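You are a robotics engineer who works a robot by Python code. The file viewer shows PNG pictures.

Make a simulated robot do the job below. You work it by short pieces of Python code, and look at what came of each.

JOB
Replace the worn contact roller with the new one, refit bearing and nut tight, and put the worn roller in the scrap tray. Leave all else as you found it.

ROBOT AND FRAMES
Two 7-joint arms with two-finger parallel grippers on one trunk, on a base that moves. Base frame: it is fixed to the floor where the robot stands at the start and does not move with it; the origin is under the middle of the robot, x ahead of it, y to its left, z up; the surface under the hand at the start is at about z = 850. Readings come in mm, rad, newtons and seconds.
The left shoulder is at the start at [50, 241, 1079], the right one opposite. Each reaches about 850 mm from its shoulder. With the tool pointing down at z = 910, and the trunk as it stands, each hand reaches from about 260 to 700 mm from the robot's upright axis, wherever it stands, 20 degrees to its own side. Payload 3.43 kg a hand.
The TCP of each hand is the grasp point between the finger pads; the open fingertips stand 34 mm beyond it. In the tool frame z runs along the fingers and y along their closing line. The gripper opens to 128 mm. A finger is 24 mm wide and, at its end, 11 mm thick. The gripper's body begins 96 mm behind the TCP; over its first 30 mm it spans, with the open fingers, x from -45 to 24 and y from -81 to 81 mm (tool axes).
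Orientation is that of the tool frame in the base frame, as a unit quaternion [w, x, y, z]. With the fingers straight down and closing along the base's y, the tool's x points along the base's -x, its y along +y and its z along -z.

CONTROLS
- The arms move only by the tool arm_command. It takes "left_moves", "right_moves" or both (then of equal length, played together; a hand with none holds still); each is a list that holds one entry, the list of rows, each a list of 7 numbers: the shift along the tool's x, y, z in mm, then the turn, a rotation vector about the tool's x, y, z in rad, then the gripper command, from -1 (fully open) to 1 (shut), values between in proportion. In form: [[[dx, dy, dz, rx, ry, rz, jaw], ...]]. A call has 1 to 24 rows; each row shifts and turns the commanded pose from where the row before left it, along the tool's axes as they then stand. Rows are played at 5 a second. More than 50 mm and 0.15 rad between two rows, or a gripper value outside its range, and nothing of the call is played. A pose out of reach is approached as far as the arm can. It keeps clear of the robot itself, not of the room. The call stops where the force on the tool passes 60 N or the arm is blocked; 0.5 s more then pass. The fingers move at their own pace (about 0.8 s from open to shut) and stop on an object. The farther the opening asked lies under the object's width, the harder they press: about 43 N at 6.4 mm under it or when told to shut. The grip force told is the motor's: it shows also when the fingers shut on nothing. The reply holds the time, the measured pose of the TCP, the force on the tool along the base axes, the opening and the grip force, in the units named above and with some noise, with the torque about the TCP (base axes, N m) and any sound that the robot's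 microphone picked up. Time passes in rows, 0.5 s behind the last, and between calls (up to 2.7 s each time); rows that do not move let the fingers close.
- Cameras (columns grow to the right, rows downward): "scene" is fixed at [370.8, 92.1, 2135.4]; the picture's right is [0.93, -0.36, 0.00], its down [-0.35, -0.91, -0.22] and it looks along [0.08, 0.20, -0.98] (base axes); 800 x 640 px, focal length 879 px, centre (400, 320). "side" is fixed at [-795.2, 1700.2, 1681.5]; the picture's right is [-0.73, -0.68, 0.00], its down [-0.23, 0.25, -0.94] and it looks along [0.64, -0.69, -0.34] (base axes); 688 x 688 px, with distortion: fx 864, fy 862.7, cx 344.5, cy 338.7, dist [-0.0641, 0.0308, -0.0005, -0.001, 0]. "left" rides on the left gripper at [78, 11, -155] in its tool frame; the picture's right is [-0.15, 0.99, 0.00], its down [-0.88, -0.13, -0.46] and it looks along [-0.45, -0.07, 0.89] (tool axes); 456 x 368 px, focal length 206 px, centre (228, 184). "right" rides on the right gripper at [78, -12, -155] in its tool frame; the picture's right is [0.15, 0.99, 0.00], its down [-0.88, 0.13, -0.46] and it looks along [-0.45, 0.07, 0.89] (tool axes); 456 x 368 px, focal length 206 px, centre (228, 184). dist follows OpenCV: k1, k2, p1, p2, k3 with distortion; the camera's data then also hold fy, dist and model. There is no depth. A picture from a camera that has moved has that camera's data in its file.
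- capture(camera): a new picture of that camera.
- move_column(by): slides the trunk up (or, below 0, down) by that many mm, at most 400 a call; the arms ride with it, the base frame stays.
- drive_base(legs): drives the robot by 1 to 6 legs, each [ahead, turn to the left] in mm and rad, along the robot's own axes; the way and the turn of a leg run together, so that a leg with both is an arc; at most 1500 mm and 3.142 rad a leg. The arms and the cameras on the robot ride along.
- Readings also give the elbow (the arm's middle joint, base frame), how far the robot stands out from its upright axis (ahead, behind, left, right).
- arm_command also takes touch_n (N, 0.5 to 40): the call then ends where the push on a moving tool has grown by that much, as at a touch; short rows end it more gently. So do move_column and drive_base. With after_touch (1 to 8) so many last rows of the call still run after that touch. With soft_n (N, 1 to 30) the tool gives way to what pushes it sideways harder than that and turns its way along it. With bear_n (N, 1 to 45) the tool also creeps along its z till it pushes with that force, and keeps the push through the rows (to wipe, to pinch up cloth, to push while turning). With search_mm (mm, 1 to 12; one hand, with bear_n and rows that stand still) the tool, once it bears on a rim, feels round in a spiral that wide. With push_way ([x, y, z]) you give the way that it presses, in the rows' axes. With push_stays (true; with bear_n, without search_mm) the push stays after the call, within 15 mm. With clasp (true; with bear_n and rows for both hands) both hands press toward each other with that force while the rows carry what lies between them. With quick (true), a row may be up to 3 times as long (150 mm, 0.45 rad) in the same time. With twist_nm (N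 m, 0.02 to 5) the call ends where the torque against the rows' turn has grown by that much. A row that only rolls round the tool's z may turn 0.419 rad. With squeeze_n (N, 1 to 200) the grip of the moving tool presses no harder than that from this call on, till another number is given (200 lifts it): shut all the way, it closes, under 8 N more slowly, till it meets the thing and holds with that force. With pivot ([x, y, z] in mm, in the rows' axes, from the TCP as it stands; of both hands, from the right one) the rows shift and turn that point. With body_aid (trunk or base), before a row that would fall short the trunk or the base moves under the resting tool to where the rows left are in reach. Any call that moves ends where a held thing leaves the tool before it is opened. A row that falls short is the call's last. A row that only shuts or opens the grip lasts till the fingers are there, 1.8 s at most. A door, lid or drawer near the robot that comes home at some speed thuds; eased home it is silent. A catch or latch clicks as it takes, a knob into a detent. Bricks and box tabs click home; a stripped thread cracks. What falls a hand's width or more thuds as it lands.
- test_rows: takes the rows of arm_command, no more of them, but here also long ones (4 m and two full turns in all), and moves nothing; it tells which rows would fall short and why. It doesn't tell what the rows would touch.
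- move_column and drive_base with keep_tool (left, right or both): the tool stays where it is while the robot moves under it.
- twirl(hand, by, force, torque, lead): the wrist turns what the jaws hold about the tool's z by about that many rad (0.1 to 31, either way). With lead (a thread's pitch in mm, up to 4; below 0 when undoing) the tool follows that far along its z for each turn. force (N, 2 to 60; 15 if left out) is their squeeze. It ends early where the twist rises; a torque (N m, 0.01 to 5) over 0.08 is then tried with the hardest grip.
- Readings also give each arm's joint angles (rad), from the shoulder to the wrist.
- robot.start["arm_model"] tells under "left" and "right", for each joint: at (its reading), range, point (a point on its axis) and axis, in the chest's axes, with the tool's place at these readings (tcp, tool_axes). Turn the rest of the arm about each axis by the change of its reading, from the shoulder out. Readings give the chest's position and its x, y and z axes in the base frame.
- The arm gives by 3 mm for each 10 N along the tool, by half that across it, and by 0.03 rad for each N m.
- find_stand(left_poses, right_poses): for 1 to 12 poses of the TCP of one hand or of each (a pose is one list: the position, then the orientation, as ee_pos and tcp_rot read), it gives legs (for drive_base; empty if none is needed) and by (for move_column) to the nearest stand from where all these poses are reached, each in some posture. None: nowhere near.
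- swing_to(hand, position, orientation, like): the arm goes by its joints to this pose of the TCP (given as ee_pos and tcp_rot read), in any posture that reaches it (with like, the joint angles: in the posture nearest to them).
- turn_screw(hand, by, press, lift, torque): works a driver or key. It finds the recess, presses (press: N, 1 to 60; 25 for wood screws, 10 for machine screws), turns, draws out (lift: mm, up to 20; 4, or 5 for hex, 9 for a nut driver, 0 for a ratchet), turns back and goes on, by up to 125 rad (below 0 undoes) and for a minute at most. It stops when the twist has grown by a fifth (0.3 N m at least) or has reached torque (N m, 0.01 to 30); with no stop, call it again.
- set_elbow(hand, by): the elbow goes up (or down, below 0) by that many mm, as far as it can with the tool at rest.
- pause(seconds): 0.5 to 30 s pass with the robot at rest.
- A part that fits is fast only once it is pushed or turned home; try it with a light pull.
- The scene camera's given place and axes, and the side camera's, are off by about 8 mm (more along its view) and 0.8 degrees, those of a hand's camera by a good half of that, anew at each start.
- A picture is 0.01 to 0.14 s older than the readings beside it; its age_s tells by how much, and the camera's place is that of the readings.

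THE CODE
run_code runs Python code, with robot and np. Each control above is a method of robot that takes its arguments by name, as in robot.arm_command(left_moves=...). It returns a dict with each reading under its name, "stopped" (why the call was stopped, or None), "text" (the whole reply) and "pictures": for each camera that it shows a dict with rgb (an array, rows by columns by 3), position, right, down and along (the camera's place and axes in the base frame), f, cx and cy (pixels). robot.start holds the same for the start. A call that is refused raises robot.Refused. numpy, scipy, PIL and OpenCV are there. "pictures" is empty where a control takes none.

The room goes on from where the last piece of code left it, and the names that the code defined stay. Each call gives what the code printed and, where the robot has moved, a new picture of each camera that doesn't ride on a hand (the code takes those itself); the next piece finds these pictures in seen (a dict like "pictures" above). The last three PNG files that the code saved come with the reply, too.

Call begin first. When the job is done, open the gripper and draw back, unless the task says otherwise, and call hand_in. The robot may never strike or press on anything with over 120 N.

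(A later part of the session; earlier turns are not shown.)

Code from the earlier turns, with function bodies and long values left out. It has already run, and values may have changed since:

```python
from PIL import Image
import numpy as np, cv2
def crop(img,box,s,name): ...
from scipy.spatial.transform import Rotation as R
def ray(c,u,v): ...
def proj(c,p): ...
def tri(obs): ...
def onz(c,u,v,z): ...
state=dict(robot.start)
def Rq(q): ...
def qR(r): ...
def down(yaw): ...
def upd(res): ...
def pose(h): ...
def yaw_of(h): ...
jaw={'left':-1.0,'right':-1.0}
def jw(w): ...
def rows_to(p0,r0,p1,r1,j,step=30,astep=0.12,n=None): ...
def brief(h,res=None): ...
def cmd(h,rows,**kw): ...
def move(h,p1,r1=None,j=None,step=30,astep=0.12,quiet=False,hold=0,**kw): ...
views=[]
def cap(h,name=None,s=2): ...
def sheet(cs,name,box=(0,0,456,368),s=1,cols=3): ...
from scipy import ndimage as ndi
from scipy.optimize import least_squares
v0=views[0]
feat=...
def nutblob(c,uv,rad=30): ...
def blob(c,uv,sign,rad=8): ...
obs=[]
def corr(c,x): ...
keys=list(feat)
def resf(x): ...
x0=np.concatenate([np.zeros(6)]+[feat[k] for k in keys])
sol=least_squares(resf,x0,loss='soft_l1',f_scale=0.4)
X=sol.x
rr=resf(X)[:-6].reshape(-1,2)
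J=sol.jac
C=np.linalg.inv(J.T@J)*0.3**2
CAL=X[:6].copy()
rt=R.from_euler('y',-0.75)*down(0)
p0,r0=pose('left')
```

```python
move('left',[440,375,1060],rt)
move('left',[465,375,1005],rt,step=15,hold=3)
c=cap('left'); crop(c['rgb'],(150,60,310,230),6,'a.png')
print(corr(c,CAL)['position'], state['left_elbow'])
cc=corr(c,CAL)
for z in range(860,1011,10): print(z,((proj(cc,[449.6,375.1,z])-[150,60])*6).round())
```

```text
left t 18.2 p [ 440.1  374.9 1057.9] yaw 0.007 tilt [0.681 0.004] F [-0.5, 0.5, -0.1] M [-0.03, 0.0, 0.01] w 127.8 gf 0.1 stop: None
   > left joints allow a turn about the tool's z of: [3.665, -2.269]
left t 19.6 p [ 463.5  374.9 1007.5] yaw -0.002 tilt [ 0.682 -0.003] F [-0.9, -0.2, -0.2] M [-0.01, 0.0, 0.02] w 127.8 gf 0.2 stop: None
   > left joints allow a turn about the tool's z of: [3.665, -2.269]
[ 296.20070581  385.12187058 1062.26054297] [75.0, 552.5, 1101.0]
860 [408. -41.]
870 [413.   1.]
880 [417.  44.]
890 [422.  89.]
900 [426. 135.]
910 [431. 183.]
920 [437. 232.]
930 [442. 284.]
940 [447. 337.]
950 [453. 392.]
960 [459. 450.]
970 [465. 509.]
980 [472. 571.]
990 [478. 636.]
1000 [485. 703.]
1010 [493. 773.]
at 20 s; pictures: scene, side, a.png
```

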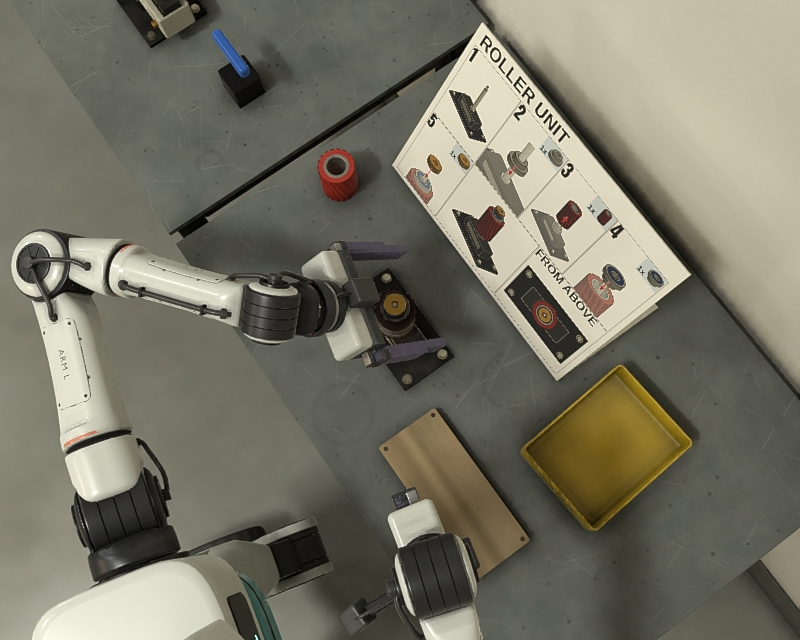

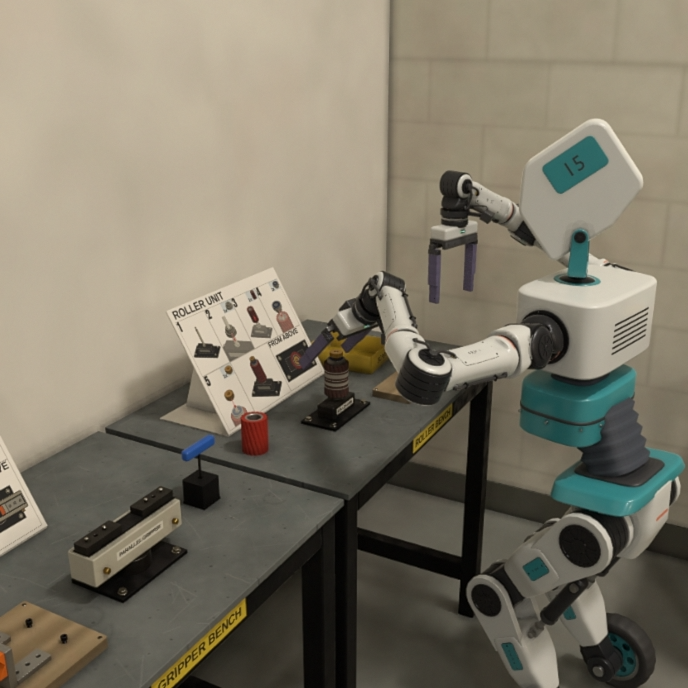

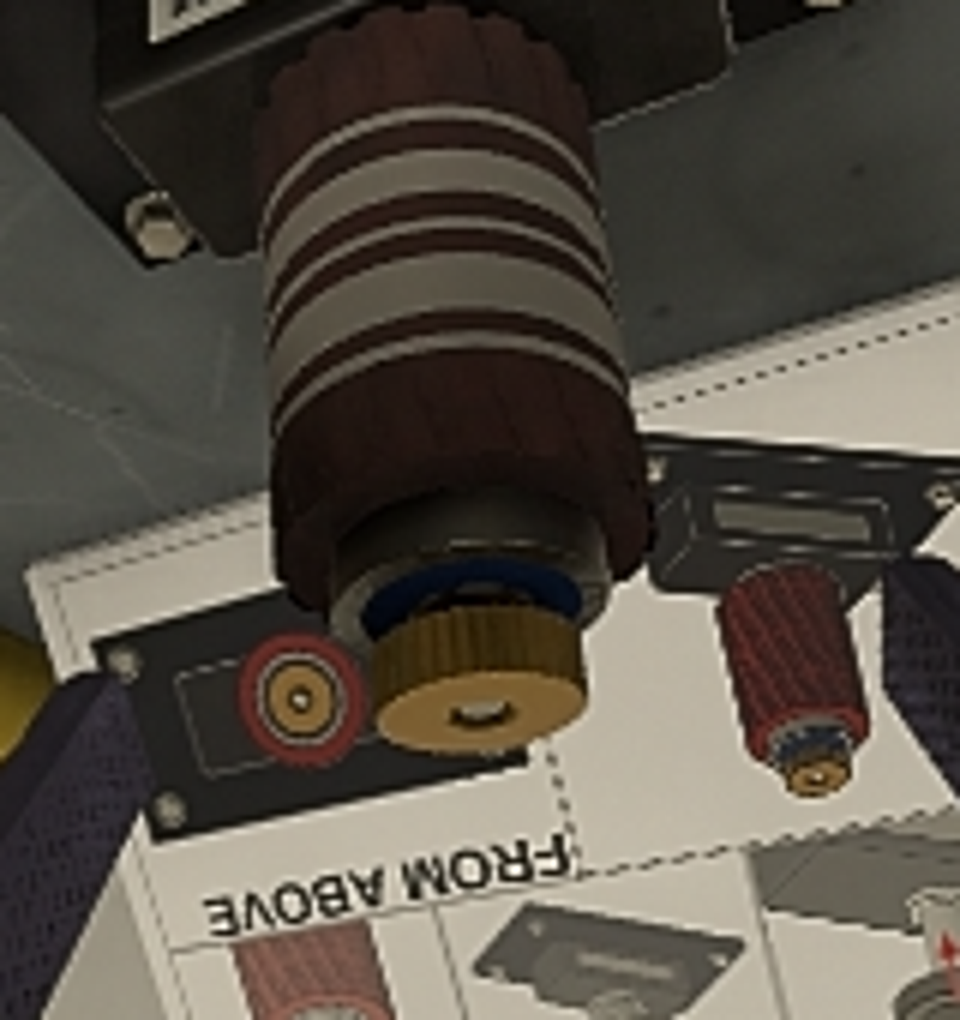

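```python
obs=[o for o in obs if not (o[0]==6 and o[1]=='h1')]
iS=len(views)-1
obs.append((iS,'nut',np.array([150+481/6,60+709/6])))
for k in ['b1','b2','b3','b4','h1','h2']:
    uv=proj(corr(views[iS],CAL),X[6+3*keys.index(k):9+3*keys.index(k)])
    q=blob(views[iS],uv,1 if k[0]=='b' else -1,12 if k[0]=='b' else 7); print(k,uv,q)
    if q is not None and k[0]=='h': obs.append((iS,k,q))
sol=least_squares(resf,X,loss='soft_l1',f_scale=0.4)
X=sol.x; CAL=X[:6].copy(); print(X[:6].round(4)); 
for j,k in enumerate(keys): print(k,X[6+3*j:9+3*j].round(1))
rr=resf(X)[:-6].reshape(-1,2); print(np.sqrt((rr**2).mean()),rr[-3:])
def overlay(c,circs,box,s,name,flip=True,gain=1.0):
    im=np.array(Image.fromarray(c['rgb']).crop(box).resize((int((box[2]-box[0])*s),int((box[3]-box[1])*s)),Image.BICUBIC))
    im=(255*(im/255.)**(1/gain)).astype(np.uint8).copy()
    cc=corr(c,CAL) if c.get('hand')=='left' else c
    for (x,y,z,r) in circs:
        for a in np.linspace(0,2*np.pi,48,endpoint=False):
            q=(proj(cc,[x+r*np.cos(a),y+r*np.sin(a),z])-box[:2])*s
            cv2.circle(im,(int(round(q[0])),int(round(q[1]))),1,(0,255,0),-1)
    if flip: im=im[::-1,::-1]
    Image.fromarray(np.ascontiguousarray(im)).save(name)
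ax,ay,az=X[-3:]
overlay(views[iS],[(ax,ay,az,14),(ax,ay,az-10,14),(ax,ay,az-15,19),(ax,ay,az-25,19),(ax,ay,az-25,27),(ax,ay,az-100,27)],(170,50,280,200),8,'a.png',gain=1.5)
```

```text
b1 [283.96489529 -20.3319585 ] None
b2 [290.5293896   49.01857786] [289.16778523  54.95419463]
b3 [176.31855257  92.86937326] [176.91462418  99.86683007]
b4 [139.91267402  50.444247  ] None
h1 [-13.83993278  -4.47434488] None
h2 [91.43947172 78.21525013] None
[-2.67490e+00 -3.45430e+00 -1.14944e+01  3.90000e-03 -1.03000e-02
 -5.20000e-03]
b1 [399.9 436.8 867.1]
b2 [463.5 453.1 863.8]
b3 [498.8 312.2 862. ]
b4 [435.8 296.8 863.9]
h1 [369.7 212.5 871.1]
h2 [451.4 232.7 870.6]
h3 [504.4  23.8 870.4]
h4 [4.227e+02 8.000e-01 8.689e+02]
nut [ 449.6  375.  1005.4]
0.3929891713856671 [[-0.91219311 -0.34164783]
 [-0.20193951 -0.29867503]
 [ 0.91232106 -0.10033572]]
at 20 s; pictures: a.png
```

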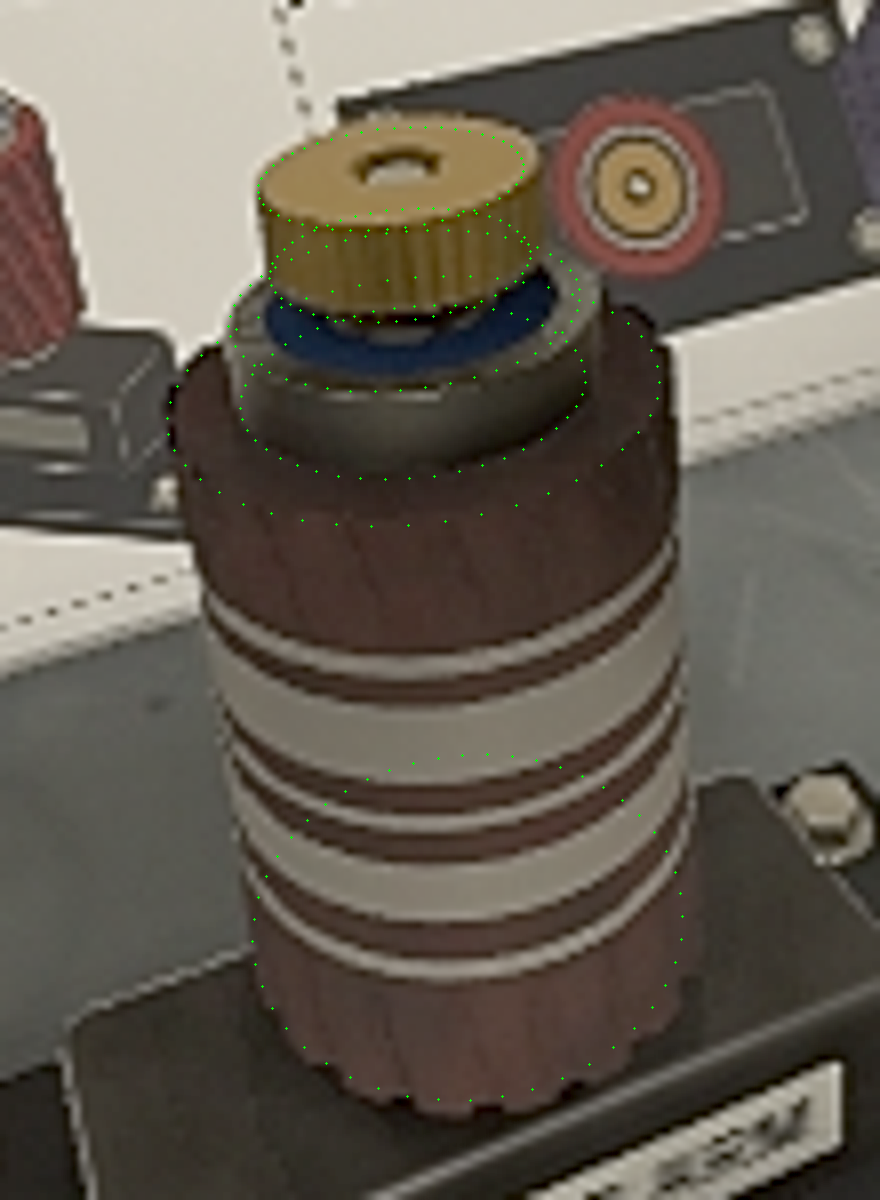

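```python
AX=np.array([449.6,375.0])
move('left',[445,375,1065],rt,step=20)
move('left',[449.6,375,1065],down(0),hold=2)
def fine(h,p,r,tol=0.35,n=3):
    for i in range(n):
        p0,r0=pose(h)
        if np.linalg.norm(p0-np.array(p))<tol and (r0.inv()*r).magnitude()<0.003: break
        move(h,p,r,hold=2,quiet=True)
    brief(h)
jaw['left']=1.0
res=cmd('left',[[0,0,0,0,0,0,1.0]]*2); brief('left')
fine('left',[449.6,375,1055],down(0))
res=cmd('left',[[0,0,1.5,0,0,0,1.0]]*20,touch_n=3); brief('left',res)
res=upd(robot.pause(seconds=0.6)); brief('left',res)
```

```text
left t 20.8 p [ 445.2  375.6 1063.9] yaw -0.004 tilt [ 0.682 -0.003] F [0.2, -0.1, 0.0] M [-0.03, -0.01, 0.01] w 127.8 gf 0.0 stop: None
   > left joints allow a turn about the tool's z of: [3.665, -2.269]
left t 22.7 p [ 450.3  374.8 1064. ] yaw 0.000 tilt [-0.006  0.006] F [1.1, 0.0, 0.5] M [-0.01, -0.03, -0.02] w 127.8 gf 0.1 stop: None
   > left joints allow a turn about the tool's z of: [3.491, -2.793]
left t 24.0 p [ 450.5  374.7 1064.1] yaw 0.000 tilt [-0.006  0.006] F [-0.5, -0.8, 0.5] M [-0.03, -0.01, -0.03] w 0.0 gf 32.7 stop: None
left t 26.1 p [ 448.9  375.7 1055.4] yaw 0.000 tilt [-0.002  0.004] F [0.0, -0.3, -0.7] M [-0.03, 0.02, -0.01] w 0.0 gf 33.7 stop: None
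left t 29.6 p [ 448.4  375.9 1037.4] yaw 0.000 tilt [-0.002  0.004] F [0.1, -0.2, 0.4] M [0.0, -0.03, 0.0] w 0.0 gf 33.1 stop: stopped in row 15 (left hand): the force on the tool changed by as much as was asked; the commanded pose now lies on the row's line, as far along as the tool got
   > left joints allow a turn about the tool's z of: [3.491, -2.793]
   > stopped in row 15 (left hand): the force on the tool changed by as much as was asked; the commanded pose now lies on the row's line, as far along as the tool got
left t 30.2 p [ 448.4  375.8 1037.4] yaw 0.000 tilt [-0.002  0.004] F [-0.2, 0.4, 0.3] M [0.02, 0.0, -0.01] w 0.0 gf 33.1 stop: None
at 30 s; pictures: scene, side
```

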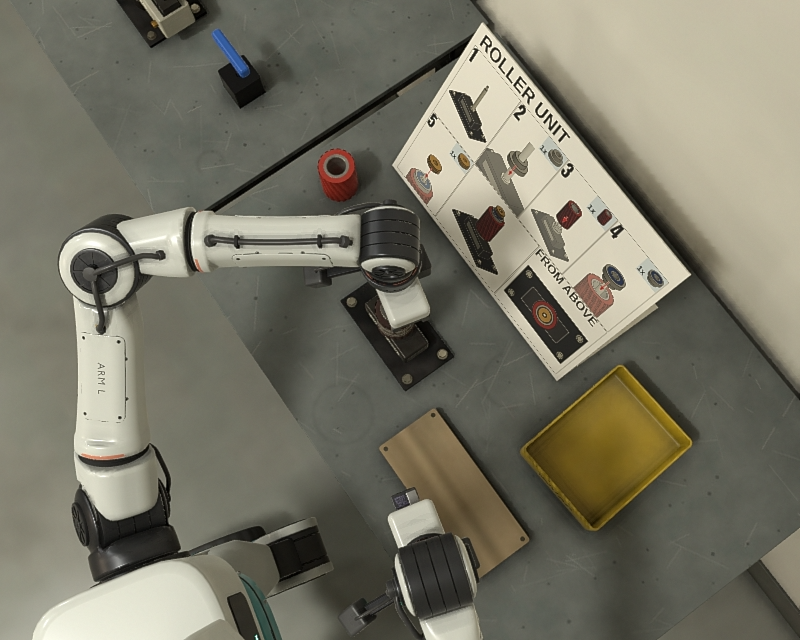

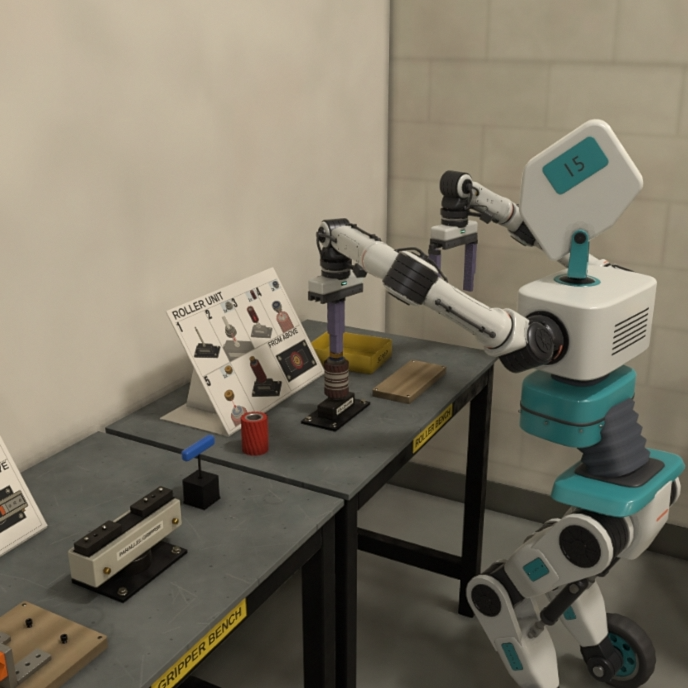

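```python
ZN=1037.2   # TCP z with fingertips on nut top
move('left',[449.6,375,1045],down(0),quiet=True)
jaw['left']=jw(44); cmd('left',[[0,0,0,0,0,0,jaw['left']]]*2)
move('left',[449.6,375,ZN-8.5],down(0),step=4,touch_n=5,hold=2)
fine('left',[449.6,375,ZN-8.5],down(0))
c=cap('left'); crop(c['rgb'],(168,120,298,230),7,'a.png')
jaw['left']=1.0
res=cmd('left',[[0,0,0,0,0,0,1.0]]*6,squeeze_n=15); brief('left',res)
res=upd(robot.pause(seconds=0.8)); brief('left',res)
c=cap('left'); crop(c['rgb'],(168,120,298,230),7,'b.png')
```

```text
left t 33.3 p [ 449.   374.6 1029.8] yaw 0.002 tilt [-0.002 -0.004] F [-0.3, 0.0, -0.5] M [0.0, 0.01, 0.01] w 43.6 gf 0.1 stop: None
   > left joints allow a turn about the tool's z of: [3.491, -2.793]
left t 35.4 p [ 449.8  375.1 1028.6] yaw -0.000 tilt [0. 0.] F [-0.2, 0.3, -1.1] M [-0.02, -0.01, 0.0] w 43.6 gf 0.1 stop: None
left t 38.2 p [ 449.5  374.1 1028.4] yaw -0.004 tilt [ 0.002 -0.01 ] F [0.7, -5.5, -0.7] M [-0.11, 0.0, 0.04] w 28.8 gf 12.4 stop: None
   > left joints allow a turn about the tool's z of: [3.491, -2.793]
left t 39.0 p [ 449.5  374.1 1028.4] yaw -0.004 tilt [ 0.002 -0.01 ] F [1.1, -4.5, 0.8] M [-0.14, -0.02, 0.06] w 28.8 gf 12.0 stop: None
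at 39 s; pictures: scene, side, a.png, b.png
```

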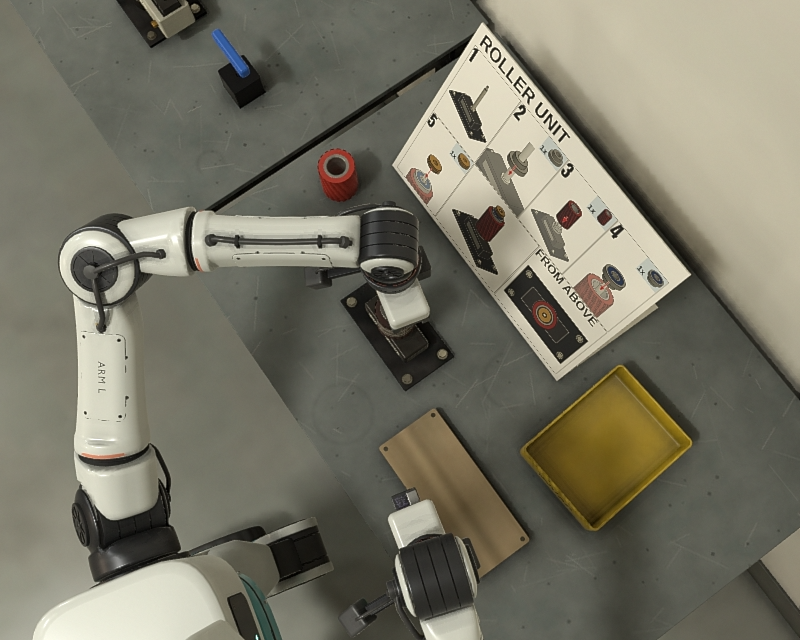

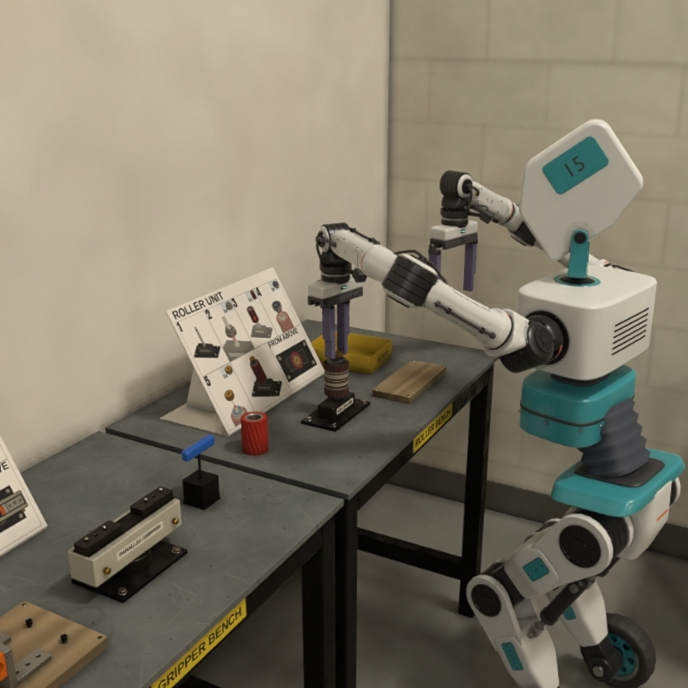

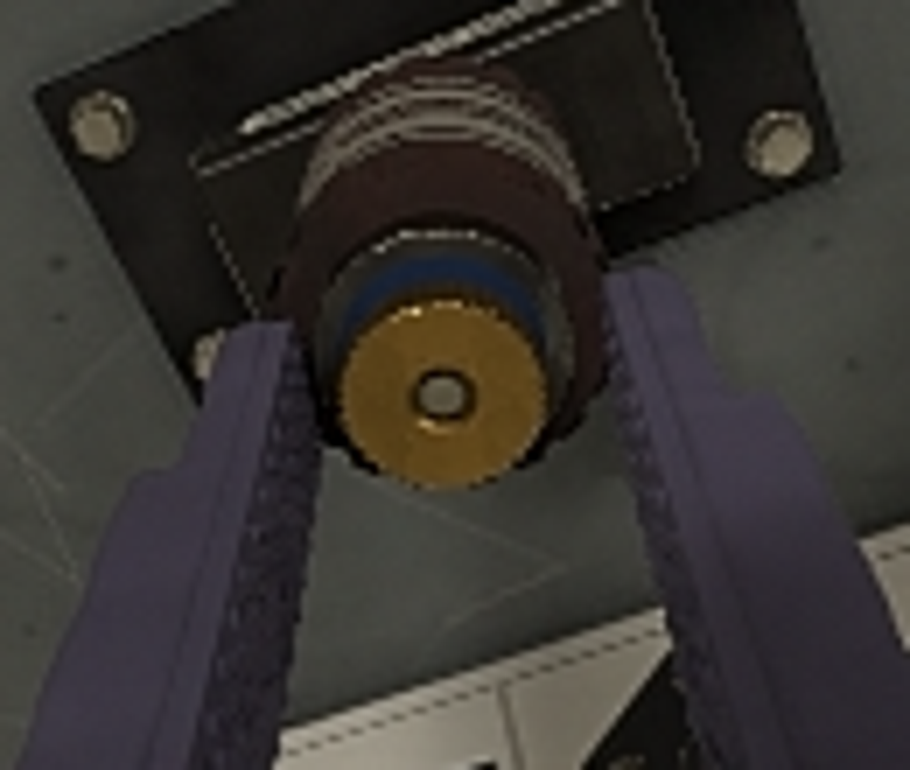

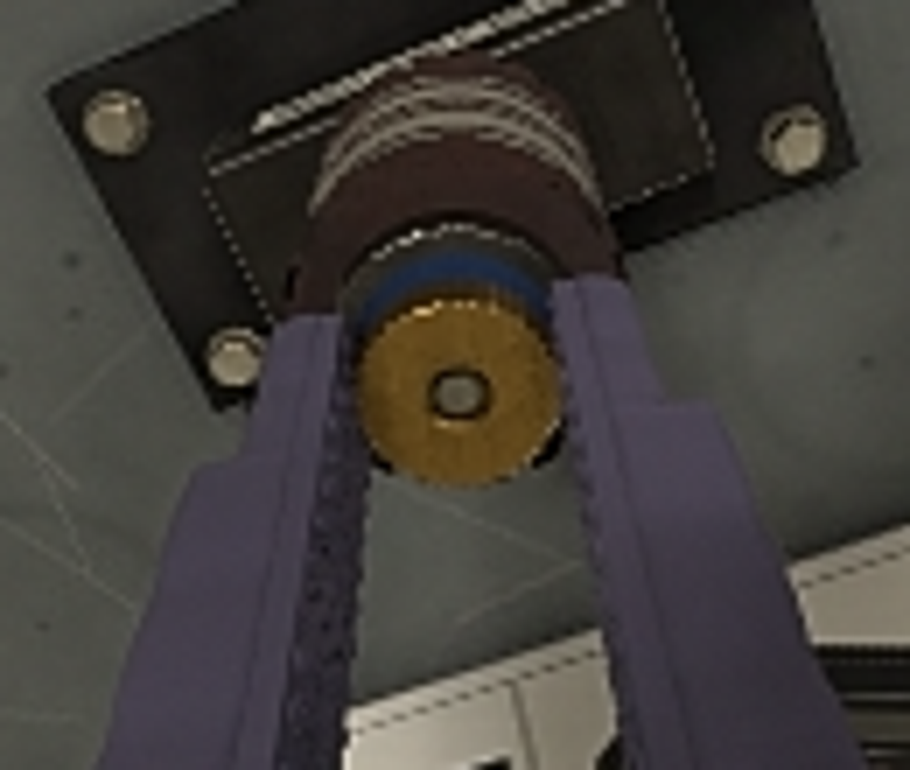

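```python
def tipc(h='left',d=30):
    p,r=pose(h); return p+r.apply([0,0,d])
def setjaw(h,j,n=2,**kw):
    jaw[h]=j; return cmd(h,[[0,0,0,0,0,0,j]]*n,**kw)
meas=[(0.0,tipc())]
for yw in [np.pi/2,-np.pi/2,0.0]:
    setjaw('left',jw(44))
    move('left',[449.6,374.2,ZN-8.5],down(yw),quiet=True,hold=2)
    fine('left',[449.6,374.2,ZN-8.5],down(yw))
    setjaw('left',1.0,6,squeeze_n=15); upd(robot.pause(seconds=0.6)); brief('left')
    meas.append((yw,tipc())); print(meas[-1]); c=cap('left'); print(nutblob(c,[233,176]))
```

```text
left t 45.8 p [ 449.4  373.2 1028. ] yaw 1.565 tilt [ 0.006 -0.006] F [-0.1, -0.4, -0.1] M [-0.03, 0.02, -0.04] w 43.6 gf 0.1 stop: None
left t 49.0 p [ 449.7  373.2 1027.9] yaw 1.565 tilt [ 0.006 -0.006] F [2.5, -0.7, -0.4] M [-0.03, -0.01, 0.02] w 28.7 gf 12.3 stop: None
(1.5707963267948966, array([449.86924705, 373.02979268, 997.90096027]))
(array([233.74421014, 178.96910044]), np.float64(11.473492594013557), np.float64(6.387749880449662))
left t 58.3 p [ 451.  374. 1029.] yaw -1.568 tilt [0.011 0.003] F [-0.7, 0.2, -0.2] M [0.02, 0.0, -0.02] w 43.7 gf 0.1 stop: None
left t 61.5 p [ 450.2  374.3 1029.3] yaw -1.565 tilt [-0.001  0.001] F [-5.1, 0.7, -0.4] M [-0.01, 0.1, 0.03] w 28.7 gf 12.4 stop: None
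(-1.5707963267948966, array([450.15744753, 374.3423124 , 999.30006002]))
(array([233.27728932, 175.6648142 ]), np.float64(12.02713386067713), np.float64(5.475473715116874))
left t 68.3 p [ 449.1  373.  1028.5] yaw 0.000 tilt [ 0.004 -0.004] F [0.1, -0.6, -0.8] M [0.03, 0.01, -0.02] w 43.7 gf 0.1 stop: None
left t 71.5 p [ 448.6  373.8 1029.8] yaw 0.002 tilt [0.004 0.   ] F [0.6, 2.5, -0.3] M [0.05, -0.02, 0.05] w 28.5 gf 12.1 stop: None
(0.0, array([448.7199994, 373.80012  , 999.80024  ]))
(array([233.70345188, 176.8126569 ]), np.float64(12.704448302191967), np.float64(4.875835274530085))
at 72 s; pictures: scene, side
```

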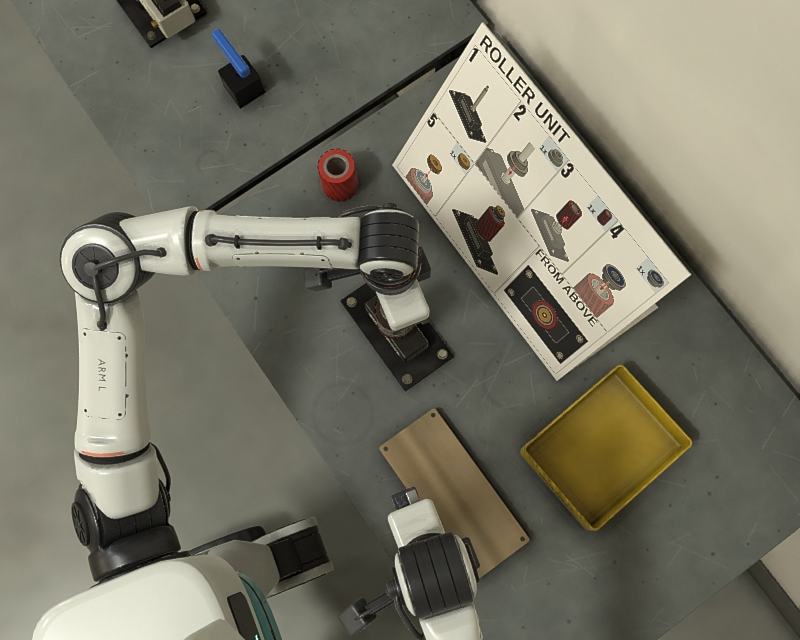

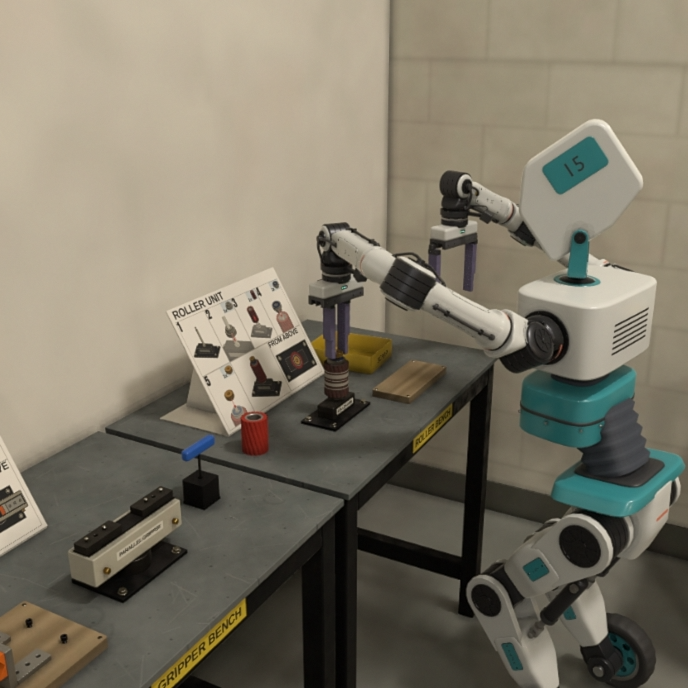

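```python
AX=np.array([450.0,373.8])
def fine(h,p,r,tol=0.45,n=6,g=0.55,d=30,quiet=False):
    p=np.array(p,float)
    for i in range(n):
        p0,r0=pose(h); er=(r0.inv()*r).as_rotvec()
        et=(p+r.apply([0,0,d]))-(p0+r0.apply([0,0,d]))
        if np.abs(et).max()<tol and np.abs(er).max()<0.005: break
        cmd(h,[[float(v) for v in list(r0.inv().apply((p-p0)*g))+list(er*g)]+[jaw[h]]])
    if not quiet: brief(h)
setjaw('left',jw(40))
fine('left',[*AX,ZN-8.5],down(0))
setjaw('left',1.0,6,squeeze_n=200); brief('left')
for i in range(10):
    res=cmd('left',[[0,0,0,0,0,-0.008,1.0]]); brief('left')
```

```text
left t 75.4 p [ 450.2  372.9 1027.7] yaw 0.002 tilt [0. 0.] F [-0.2, -0.6, -0.6] M [0.0, -0.01, 0.02] w 40.1 gf 0.0 stop: None
left t 77.2 p [ 450.   374.5 1028. ] yaw 0.002 tilt [-0.     0.004] F [0.4, 3.3, 0.6] M [0.08, -0.01, 0.02] w 28.4 gf 43.2 stop: None
left t 77.5 p [ 450.   374.5 1028. ] yaw 0.002 tilt [-0.     0.004] F [-1.4, 2.8, 0.6] M [0.07, -0.01, -0.03] w 28.4 gf 43.5 stop: None
left t 78.0 p [ 450.   374.5 1028. ] yaw 0.008 tilt [-0.     0.004] F [1.0, 2.7, 0.1] M [-0.06, 0.02, -0.23] w 28.4 gf 43.2 stop: None
left t 78.5 p [ 449.9  374.5 1028. ] yaw 0.014 tilt [-0.     0.006] F [0.9, 2.8, 1.2] M [0.0, -0.02, -0.27] w 28.4 gf 43.4 stop: None
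left t 78.9 p [ 449.9  374.5 1028. ] yaw 0.022 tilt [-0.     0.004] F [1.7, 3.0, 0.3] M [0.01, -0.03, -0.31] w 28.3 gf 43.0 stop: None
left t 79.2 p [ 450.   374.6 1028.1] yaw 0.028 tilt [-0.     0.004] F [1.5, 3.8, -0.2] M [0.17, 0.01, -0.25] w 28.3 gf 42.9 stop: None
left t 79.7 p [ 449.8  374.5 1028.1] yaw 0.040 tilt [-0.     0.004] F [1.1, 5.0, 0.0] M [0.02, -0.02, -0.28] w 28.3 gf 43.1 stop: None
left t 79.9 p [ 449.8  374.5 1028.1] yaw 0.040 tilt [-0.     0.004] F [2.0, 5.3, -0.3] M [0.02, -0.02, -0.31] w 28.3 gf 43.2 stop: None
left t 80.4 p [ 449.8  374.6 1028.1] yaw 0.050 tilt [-0.     0.006] F [1.7, 4.3, 0.7] M [0.23, -0.04, -0.29] w 28.3 gf 43.1 stop: None
left t 80.9 p [ 449.8  374.5 1028.1] yaw 0.060 tilt [-0.     0.004] F [0.8, 3.1, -0.6] M [0.01, 0.01, -0.31] w 28.3 gf 43.4 stop: None
left t 81.2 p [ 449.8  374.6 1028.1] yaw 0.066 tilt [-0.     0.006] F [1.9, 4.9, -0.1] M [0.23, -0.05, -0.3] w 28.3 gf 43.4 stop: None
at 81 s; pictures: scene, side
```

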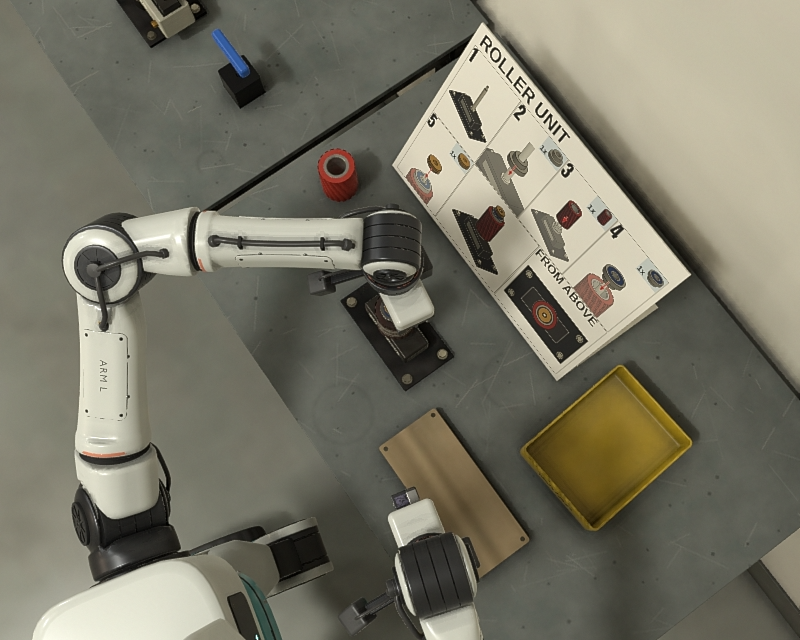

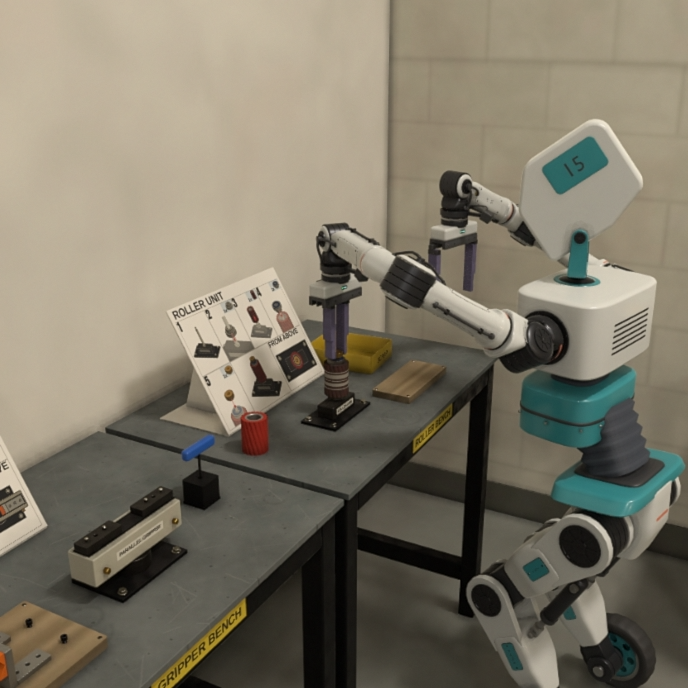

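```python
for i in range(12):
    res=cmd('left',[[0,0,-0.02,0,0,-0.1,1.0],[0,0,0,0,0,0,1.0]]); brief('left')
print(res['text'])
c=cap('left'); crop(c['rgb'],(168,120,298,230),7,'a.png')
```

```text
left t 81.8 p [ 449.8  374.6 1028.1] yaw 0.172 tilt [-0.     0.004] F [1.6, 3.9, 0.5] M [0.0, 0.0, -0.3] w 27.9 gf 43.6 stop: None
left t 82.2 p [ 449.8  374.8 1028.1] yaw 0.267 tilt [0.001 0.004] F [1.6, 4.1, 0.9] M [0.26, -0.07, -0.21] w 27.9 gf 43.7 stop: None
left t 82.7 p [ 449.8  374.8 1028.1] yaw 0.368 tilt [0.001 0.004] F [-1.4, 4.2, 0.2] M [0.25, -0.05, -0.15] w 27.9 gf 42.7 stop: None
left t 83.3 p [ 449.7  374.9 1028.2] yaw 0.474 tilt [0.001 0.004] F [0.4, 4.2, 0.0] M [0.21, -0.07, -0.11] w 27.9 gf 43.3 stop: None
left t 83.7 p [ 449.7  374.9 1028.2] yaw 0.576 tilt [0.    0.006] F [1.7, 4.6, 0.4] M [0.21, -0.11, -0.05] w 27.9 gf 43.5 stop: None
left t 84.3 p [ 449.6  374.9 1028.2] yaw 0.681 tilt [0.002 0.007] F [2.6, 4.1, -0.2] M [0.06, -0.09, -0.04] w 27.9 gf 43.6 stop: None
left t 84.8 p [ 449.6  375.  1028.2] yaw 0.777 tilt [-0.005  0.007] F [0.2, 4.1, 0.5] M [0.09, -0.06, -0.06] w 27.9 gf 43.3 stop: None
left t 85.3 p [ 449.6  375.  1028.3] yaw 0.875 tilt [-0.003  0.007] F [-1.6, 5.0, 0.2] M [0.08, -0.09, 0.01] w 27.9 gf 42.9 stop: None
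left t 85.8 p [ 450.1  374.6 1028.4] yaw 0.976 tilt [-0.005  0.009] F [-1.0, 5.7, 0.8] M [0.05, -0.01, -0.04] w 27.9 gf 42.9 stop: None
left t 86.3 p [ 450.   374.6 1028.4] yaw 1.079 tilt [-0.002  0.008] F [0.3, 5.4, 0.8] M [0.17, 0.1, -0.04] w 27.9 gf 43.1 stop: None
left t 86.8 p [ 450.   374.7 1028.4] yaw 1.179 tilt [-0.002  0.006] F [1.0, 4.6, 0.5] M [0.28, 0.08, -0.06] w 27.9 gf 42.9 stop: None
left t 87.3 p [ 449.9  374.8 1028.4] yaw 1.280 tilt [-0.005  0.004] F [-0.2, 4.0, 0.9] M [0.23, 0.08, -0.06] w 27.9 gf 43.1 stop: None
clock: 87.3
left_ee_pos: [449.9, 374.8, 1028.4]
left_tcp_rot: [-0.001, -0.597, 0.802, 0.003]
left_ft_force: [-0.2, 4.0, 0.9]
left_moment: [0.23, 0.08, -0.06]
left_gripper_width: 27.9
left_finger_force: 43.1
left_joint angles: [-0.464, 2.32, 0.541, 1.559, 2.224, -1.536, 1.632]
left_elbow: [163.3, 459.6, 1263.6]
right_ee_pos: [368.8, 53.5, 1112.6]
right_tcp_rot: [0.0, 0.0, 1.0, 0.0]
right_ft_force: [-0.6, 0.4, -0.5]
right_moment: [-0.03, 0.02, 0.0]
right_gripper_width: 128.1
right_finger_force: 0.1
right_joint angles: [2.004, -0.031, -1.19, 1.29, -1.216, 2.014, -1.655]
right_elbow: [327.8, -213.2, 1212.4]
left joints allow a turn about the tool's z of: [4.712, -1.571]
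trunk travel left (down, up): [-248.0, 153.0]
robot x, y, heading: [-0.3, -0.8, 0.001]
stands out: [520.0, 280.0, 533.0, 296.0]
chest position: [-0.9, 0.7, 1076.3]
chest axes: [[1.0, 0.0, 0.0], [0.0, 1.0, -0.0005], [0.0, 0.0005, 1.0]]
at 87 s; pictures: scene, side, a.png
```

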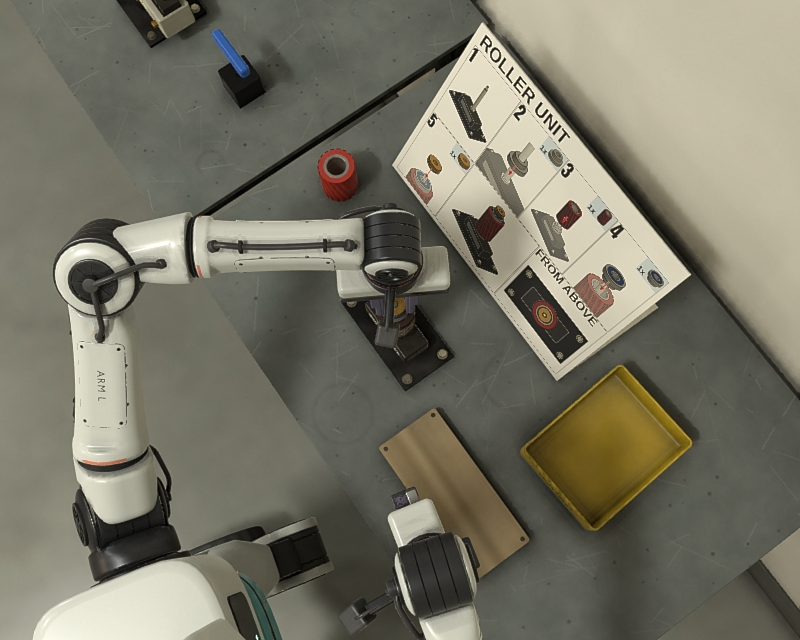

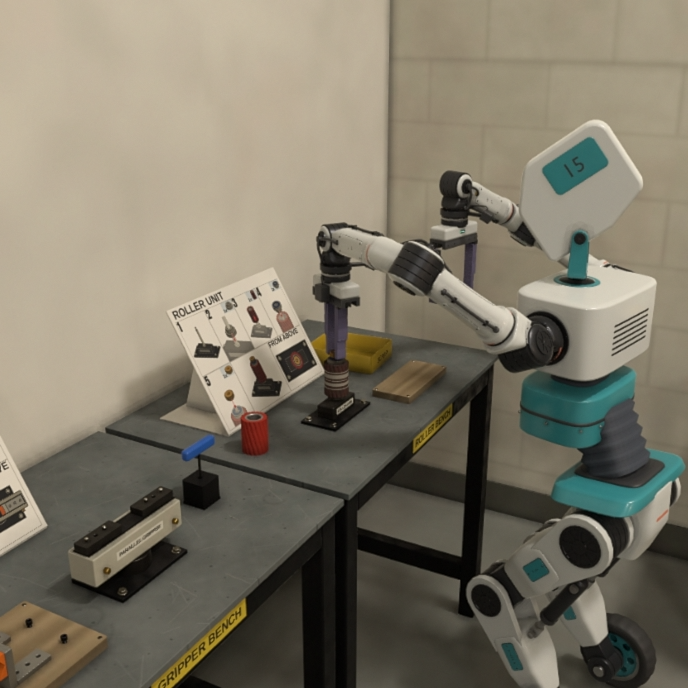

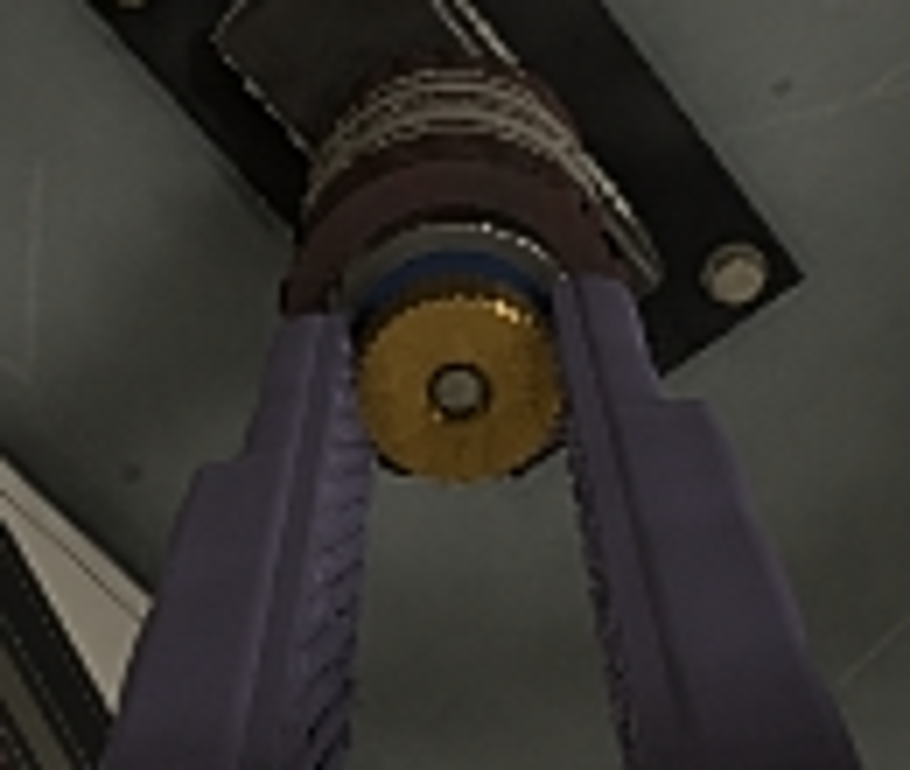

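```python
def shift(h,d,n=1,hold=2,**kw):
    p,r=pose(h); v=r.inv().apply(np.array(d,float)/n)
    return cmd(h,[[float(v[0]),float(v[1]),float(v[2]),0,0,0,jaw[h]]]*n+[[0,0,0,0,0,0,jaw[h]]]*hold,**kw)
shift('left',[0,0.7,0],hold=3); brief('left')
res=upd(robot.twirl(hand='left',by=-12.5,force=15,lead=-1.25)); brief('left',res)
c=cap('left'); crop(c['rgb'],(168,120,298,230),7,'a.png')
```

```text
left t 88.1 p [ 449.9  374.7 1028.4] yaw 1.283 tilt [-0.005  0.004] F [0.4, 5.2, 0.7] M [0.2, 0.05, -0.02] w 27.9 gf 43.4 stop: None
left t 145.1 p [ 449.5  374.3 1031.6] yaw 1.221 tilt [-0.011  0.002] F [-0.3, -0.1, -0.3] M [0.01, 0.01, -0.01] w 44.6 gf 0.1 stop: None
   > fingers rolled: -12.497
   > strokes: 5
at 145 s; pictures: scene, side, a.png
```

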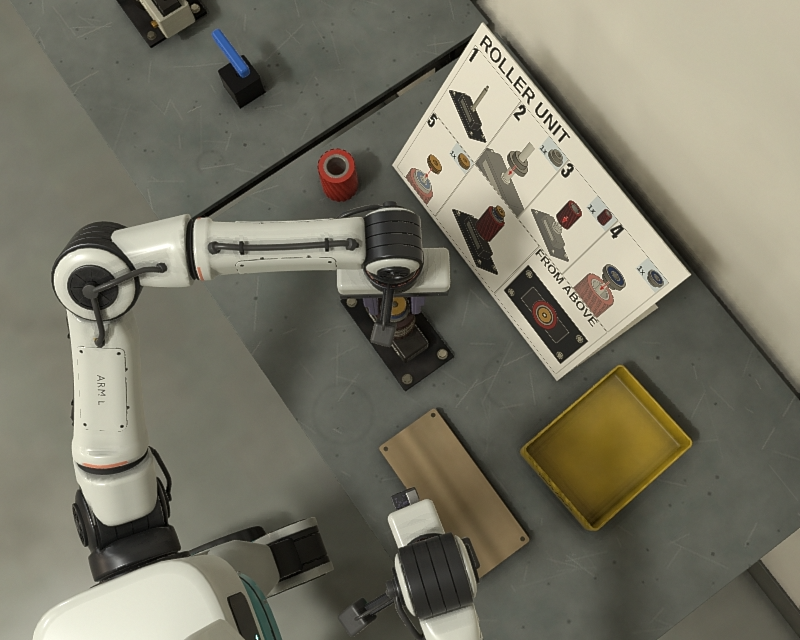

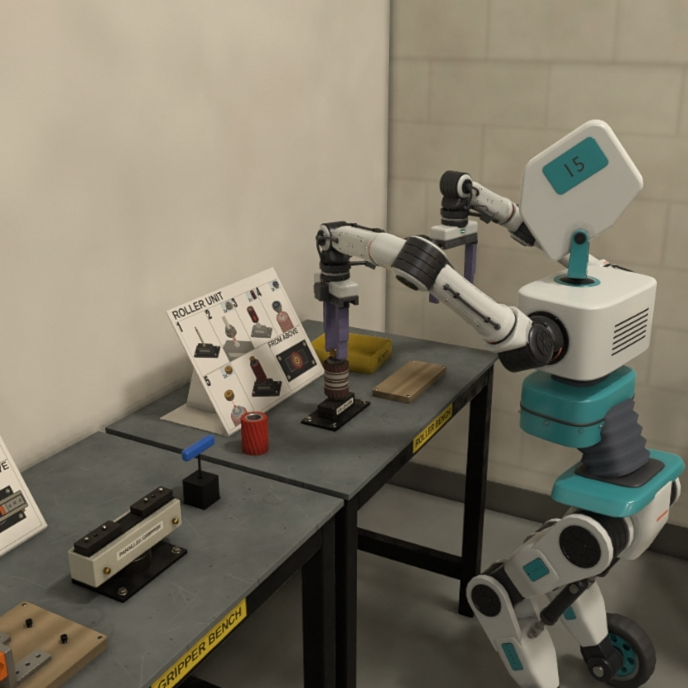

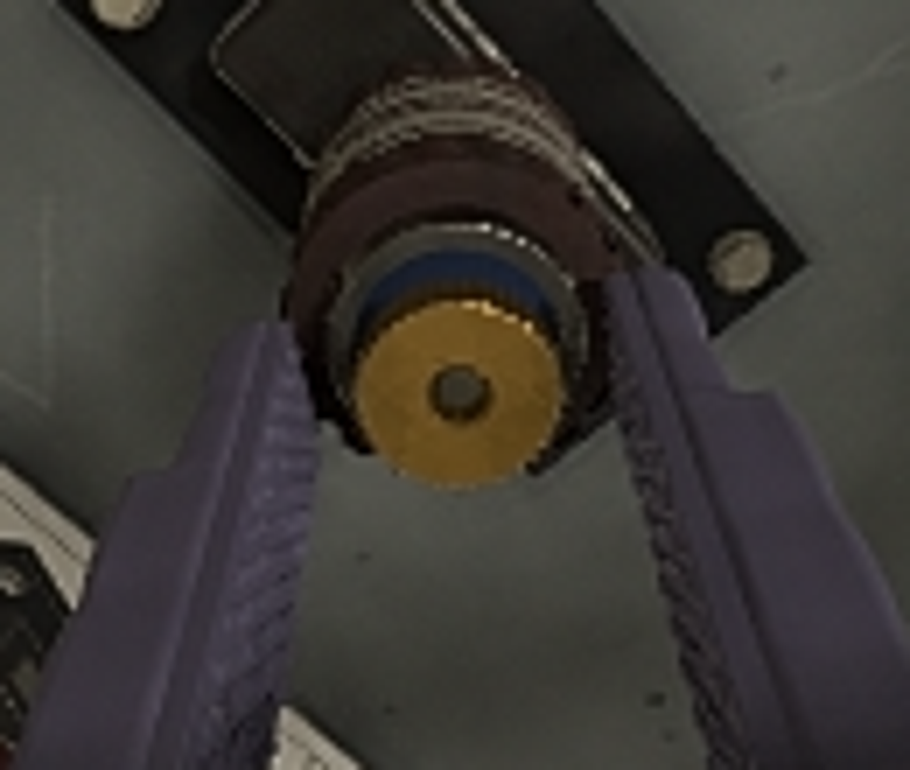

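```python
def touch_down(h,n=20,st=0.8,tn=3):
    p,r=pose(h); v=r.inv().apply([0,0,-st])
    res=cmd(h,[[float(v[0]),float(v[1]),float(v[2]),0,0,0,jaw[h]]]*n,touch_n=tn); brief(h); return res
jaw['left']=jw(44)
AX=np.array([449.9,374.3])
move('left',[*AX,1050],down(1.22),quiet=True)
move('left',[*AX,1050],down(0),quiet=True)
setjaw('left',jw(8),3,squeeze_n=200)
touch_down('left')
shift('left',[0,0,5])
touch_down('left',st=0.5)
```

```text
left t 153.0 p [ 449.7  374.2 1040.3] yaw -0.000 tilt [0.002 0.   ] F [-0.4, 0.6, -0.2] M [-0.01, 0.02, 0.02] w 7.0 gf 0.1 stop: stopped in row 16 (left hand): the force on the tool changed by as much as was asked; the commanded pose now lies on the row's line, as far along as the tool got
left t 157.1 p [ 450.9  375.2 1040.2] yaw -0.000 tilt [0.002 0.   ] F [0.0, -0.2, 0.4] M [0.03, 0.0, -0.02] w 7.0 gf 0.0 stop: stopped in row 14 (left hand): the force on the tool changed by as much as was asked; the commanded pose now lies on the row's line, as far along as the tool got
at 157 s; pictures: scene, side
```

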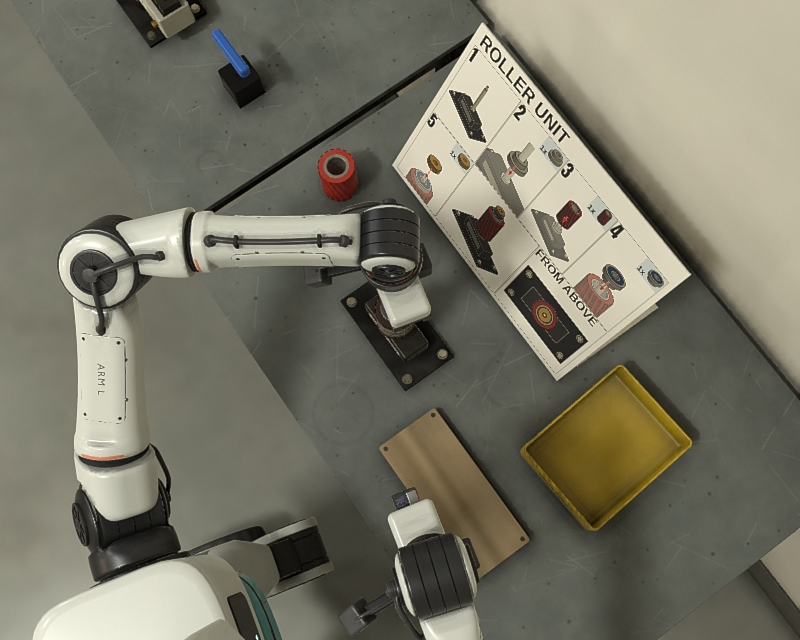

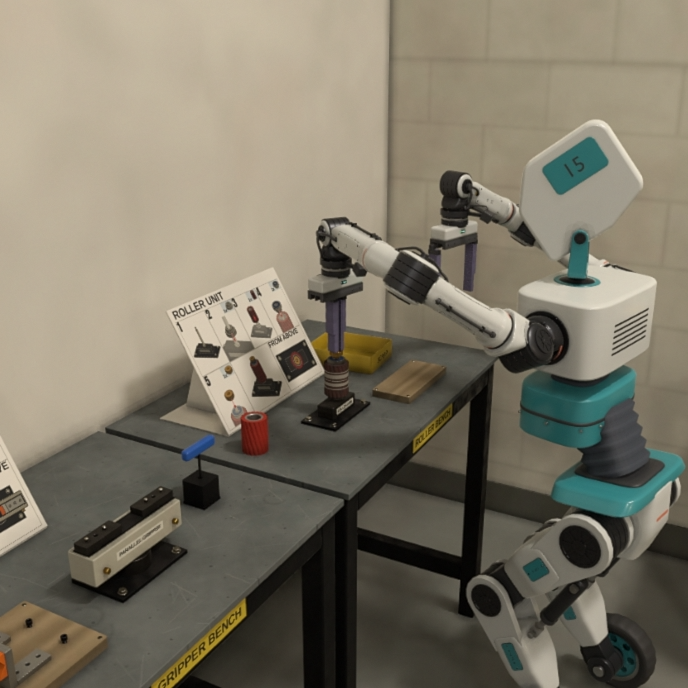

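```python
shift('left',[0,0,4])
setjaw('left',jw(42),3)
move('left',[*AX,1040.2-8.7],down(0),step=4,touch_n=5,quiet=True)
fine('left',[*AX,1040.2-8.7],down(0))
res=upd(robot.twirl(hand='left',by=-25,force=15,lead=-1.25)); brief('left',res)
c=cap('left'); crop(c['rgb'],(168,120,298,230),7,'a.png')
```

```text
left t 161.3 p [ 450.1  374.3 1031.9] yaw -0.000 tilt [0.002 0.   ] F [0.0, -0.2, -0.2] M [-0.03, 0.0, -0.01] w 42.0 gf 0.0 stop: None
left t 233.2 p [ 449.7  374.2 1033.9] yaw 0.624 tilt [-0.01  -0.003] F [0.1, 0.8, 0.3] M [0.01, -0.02, -0.03] w 44.9 gf 0.1 stop: None
   > fingers rolled: -14.242
   > strokes: 7
at 233 s; pictures: scene, side, a.png
```

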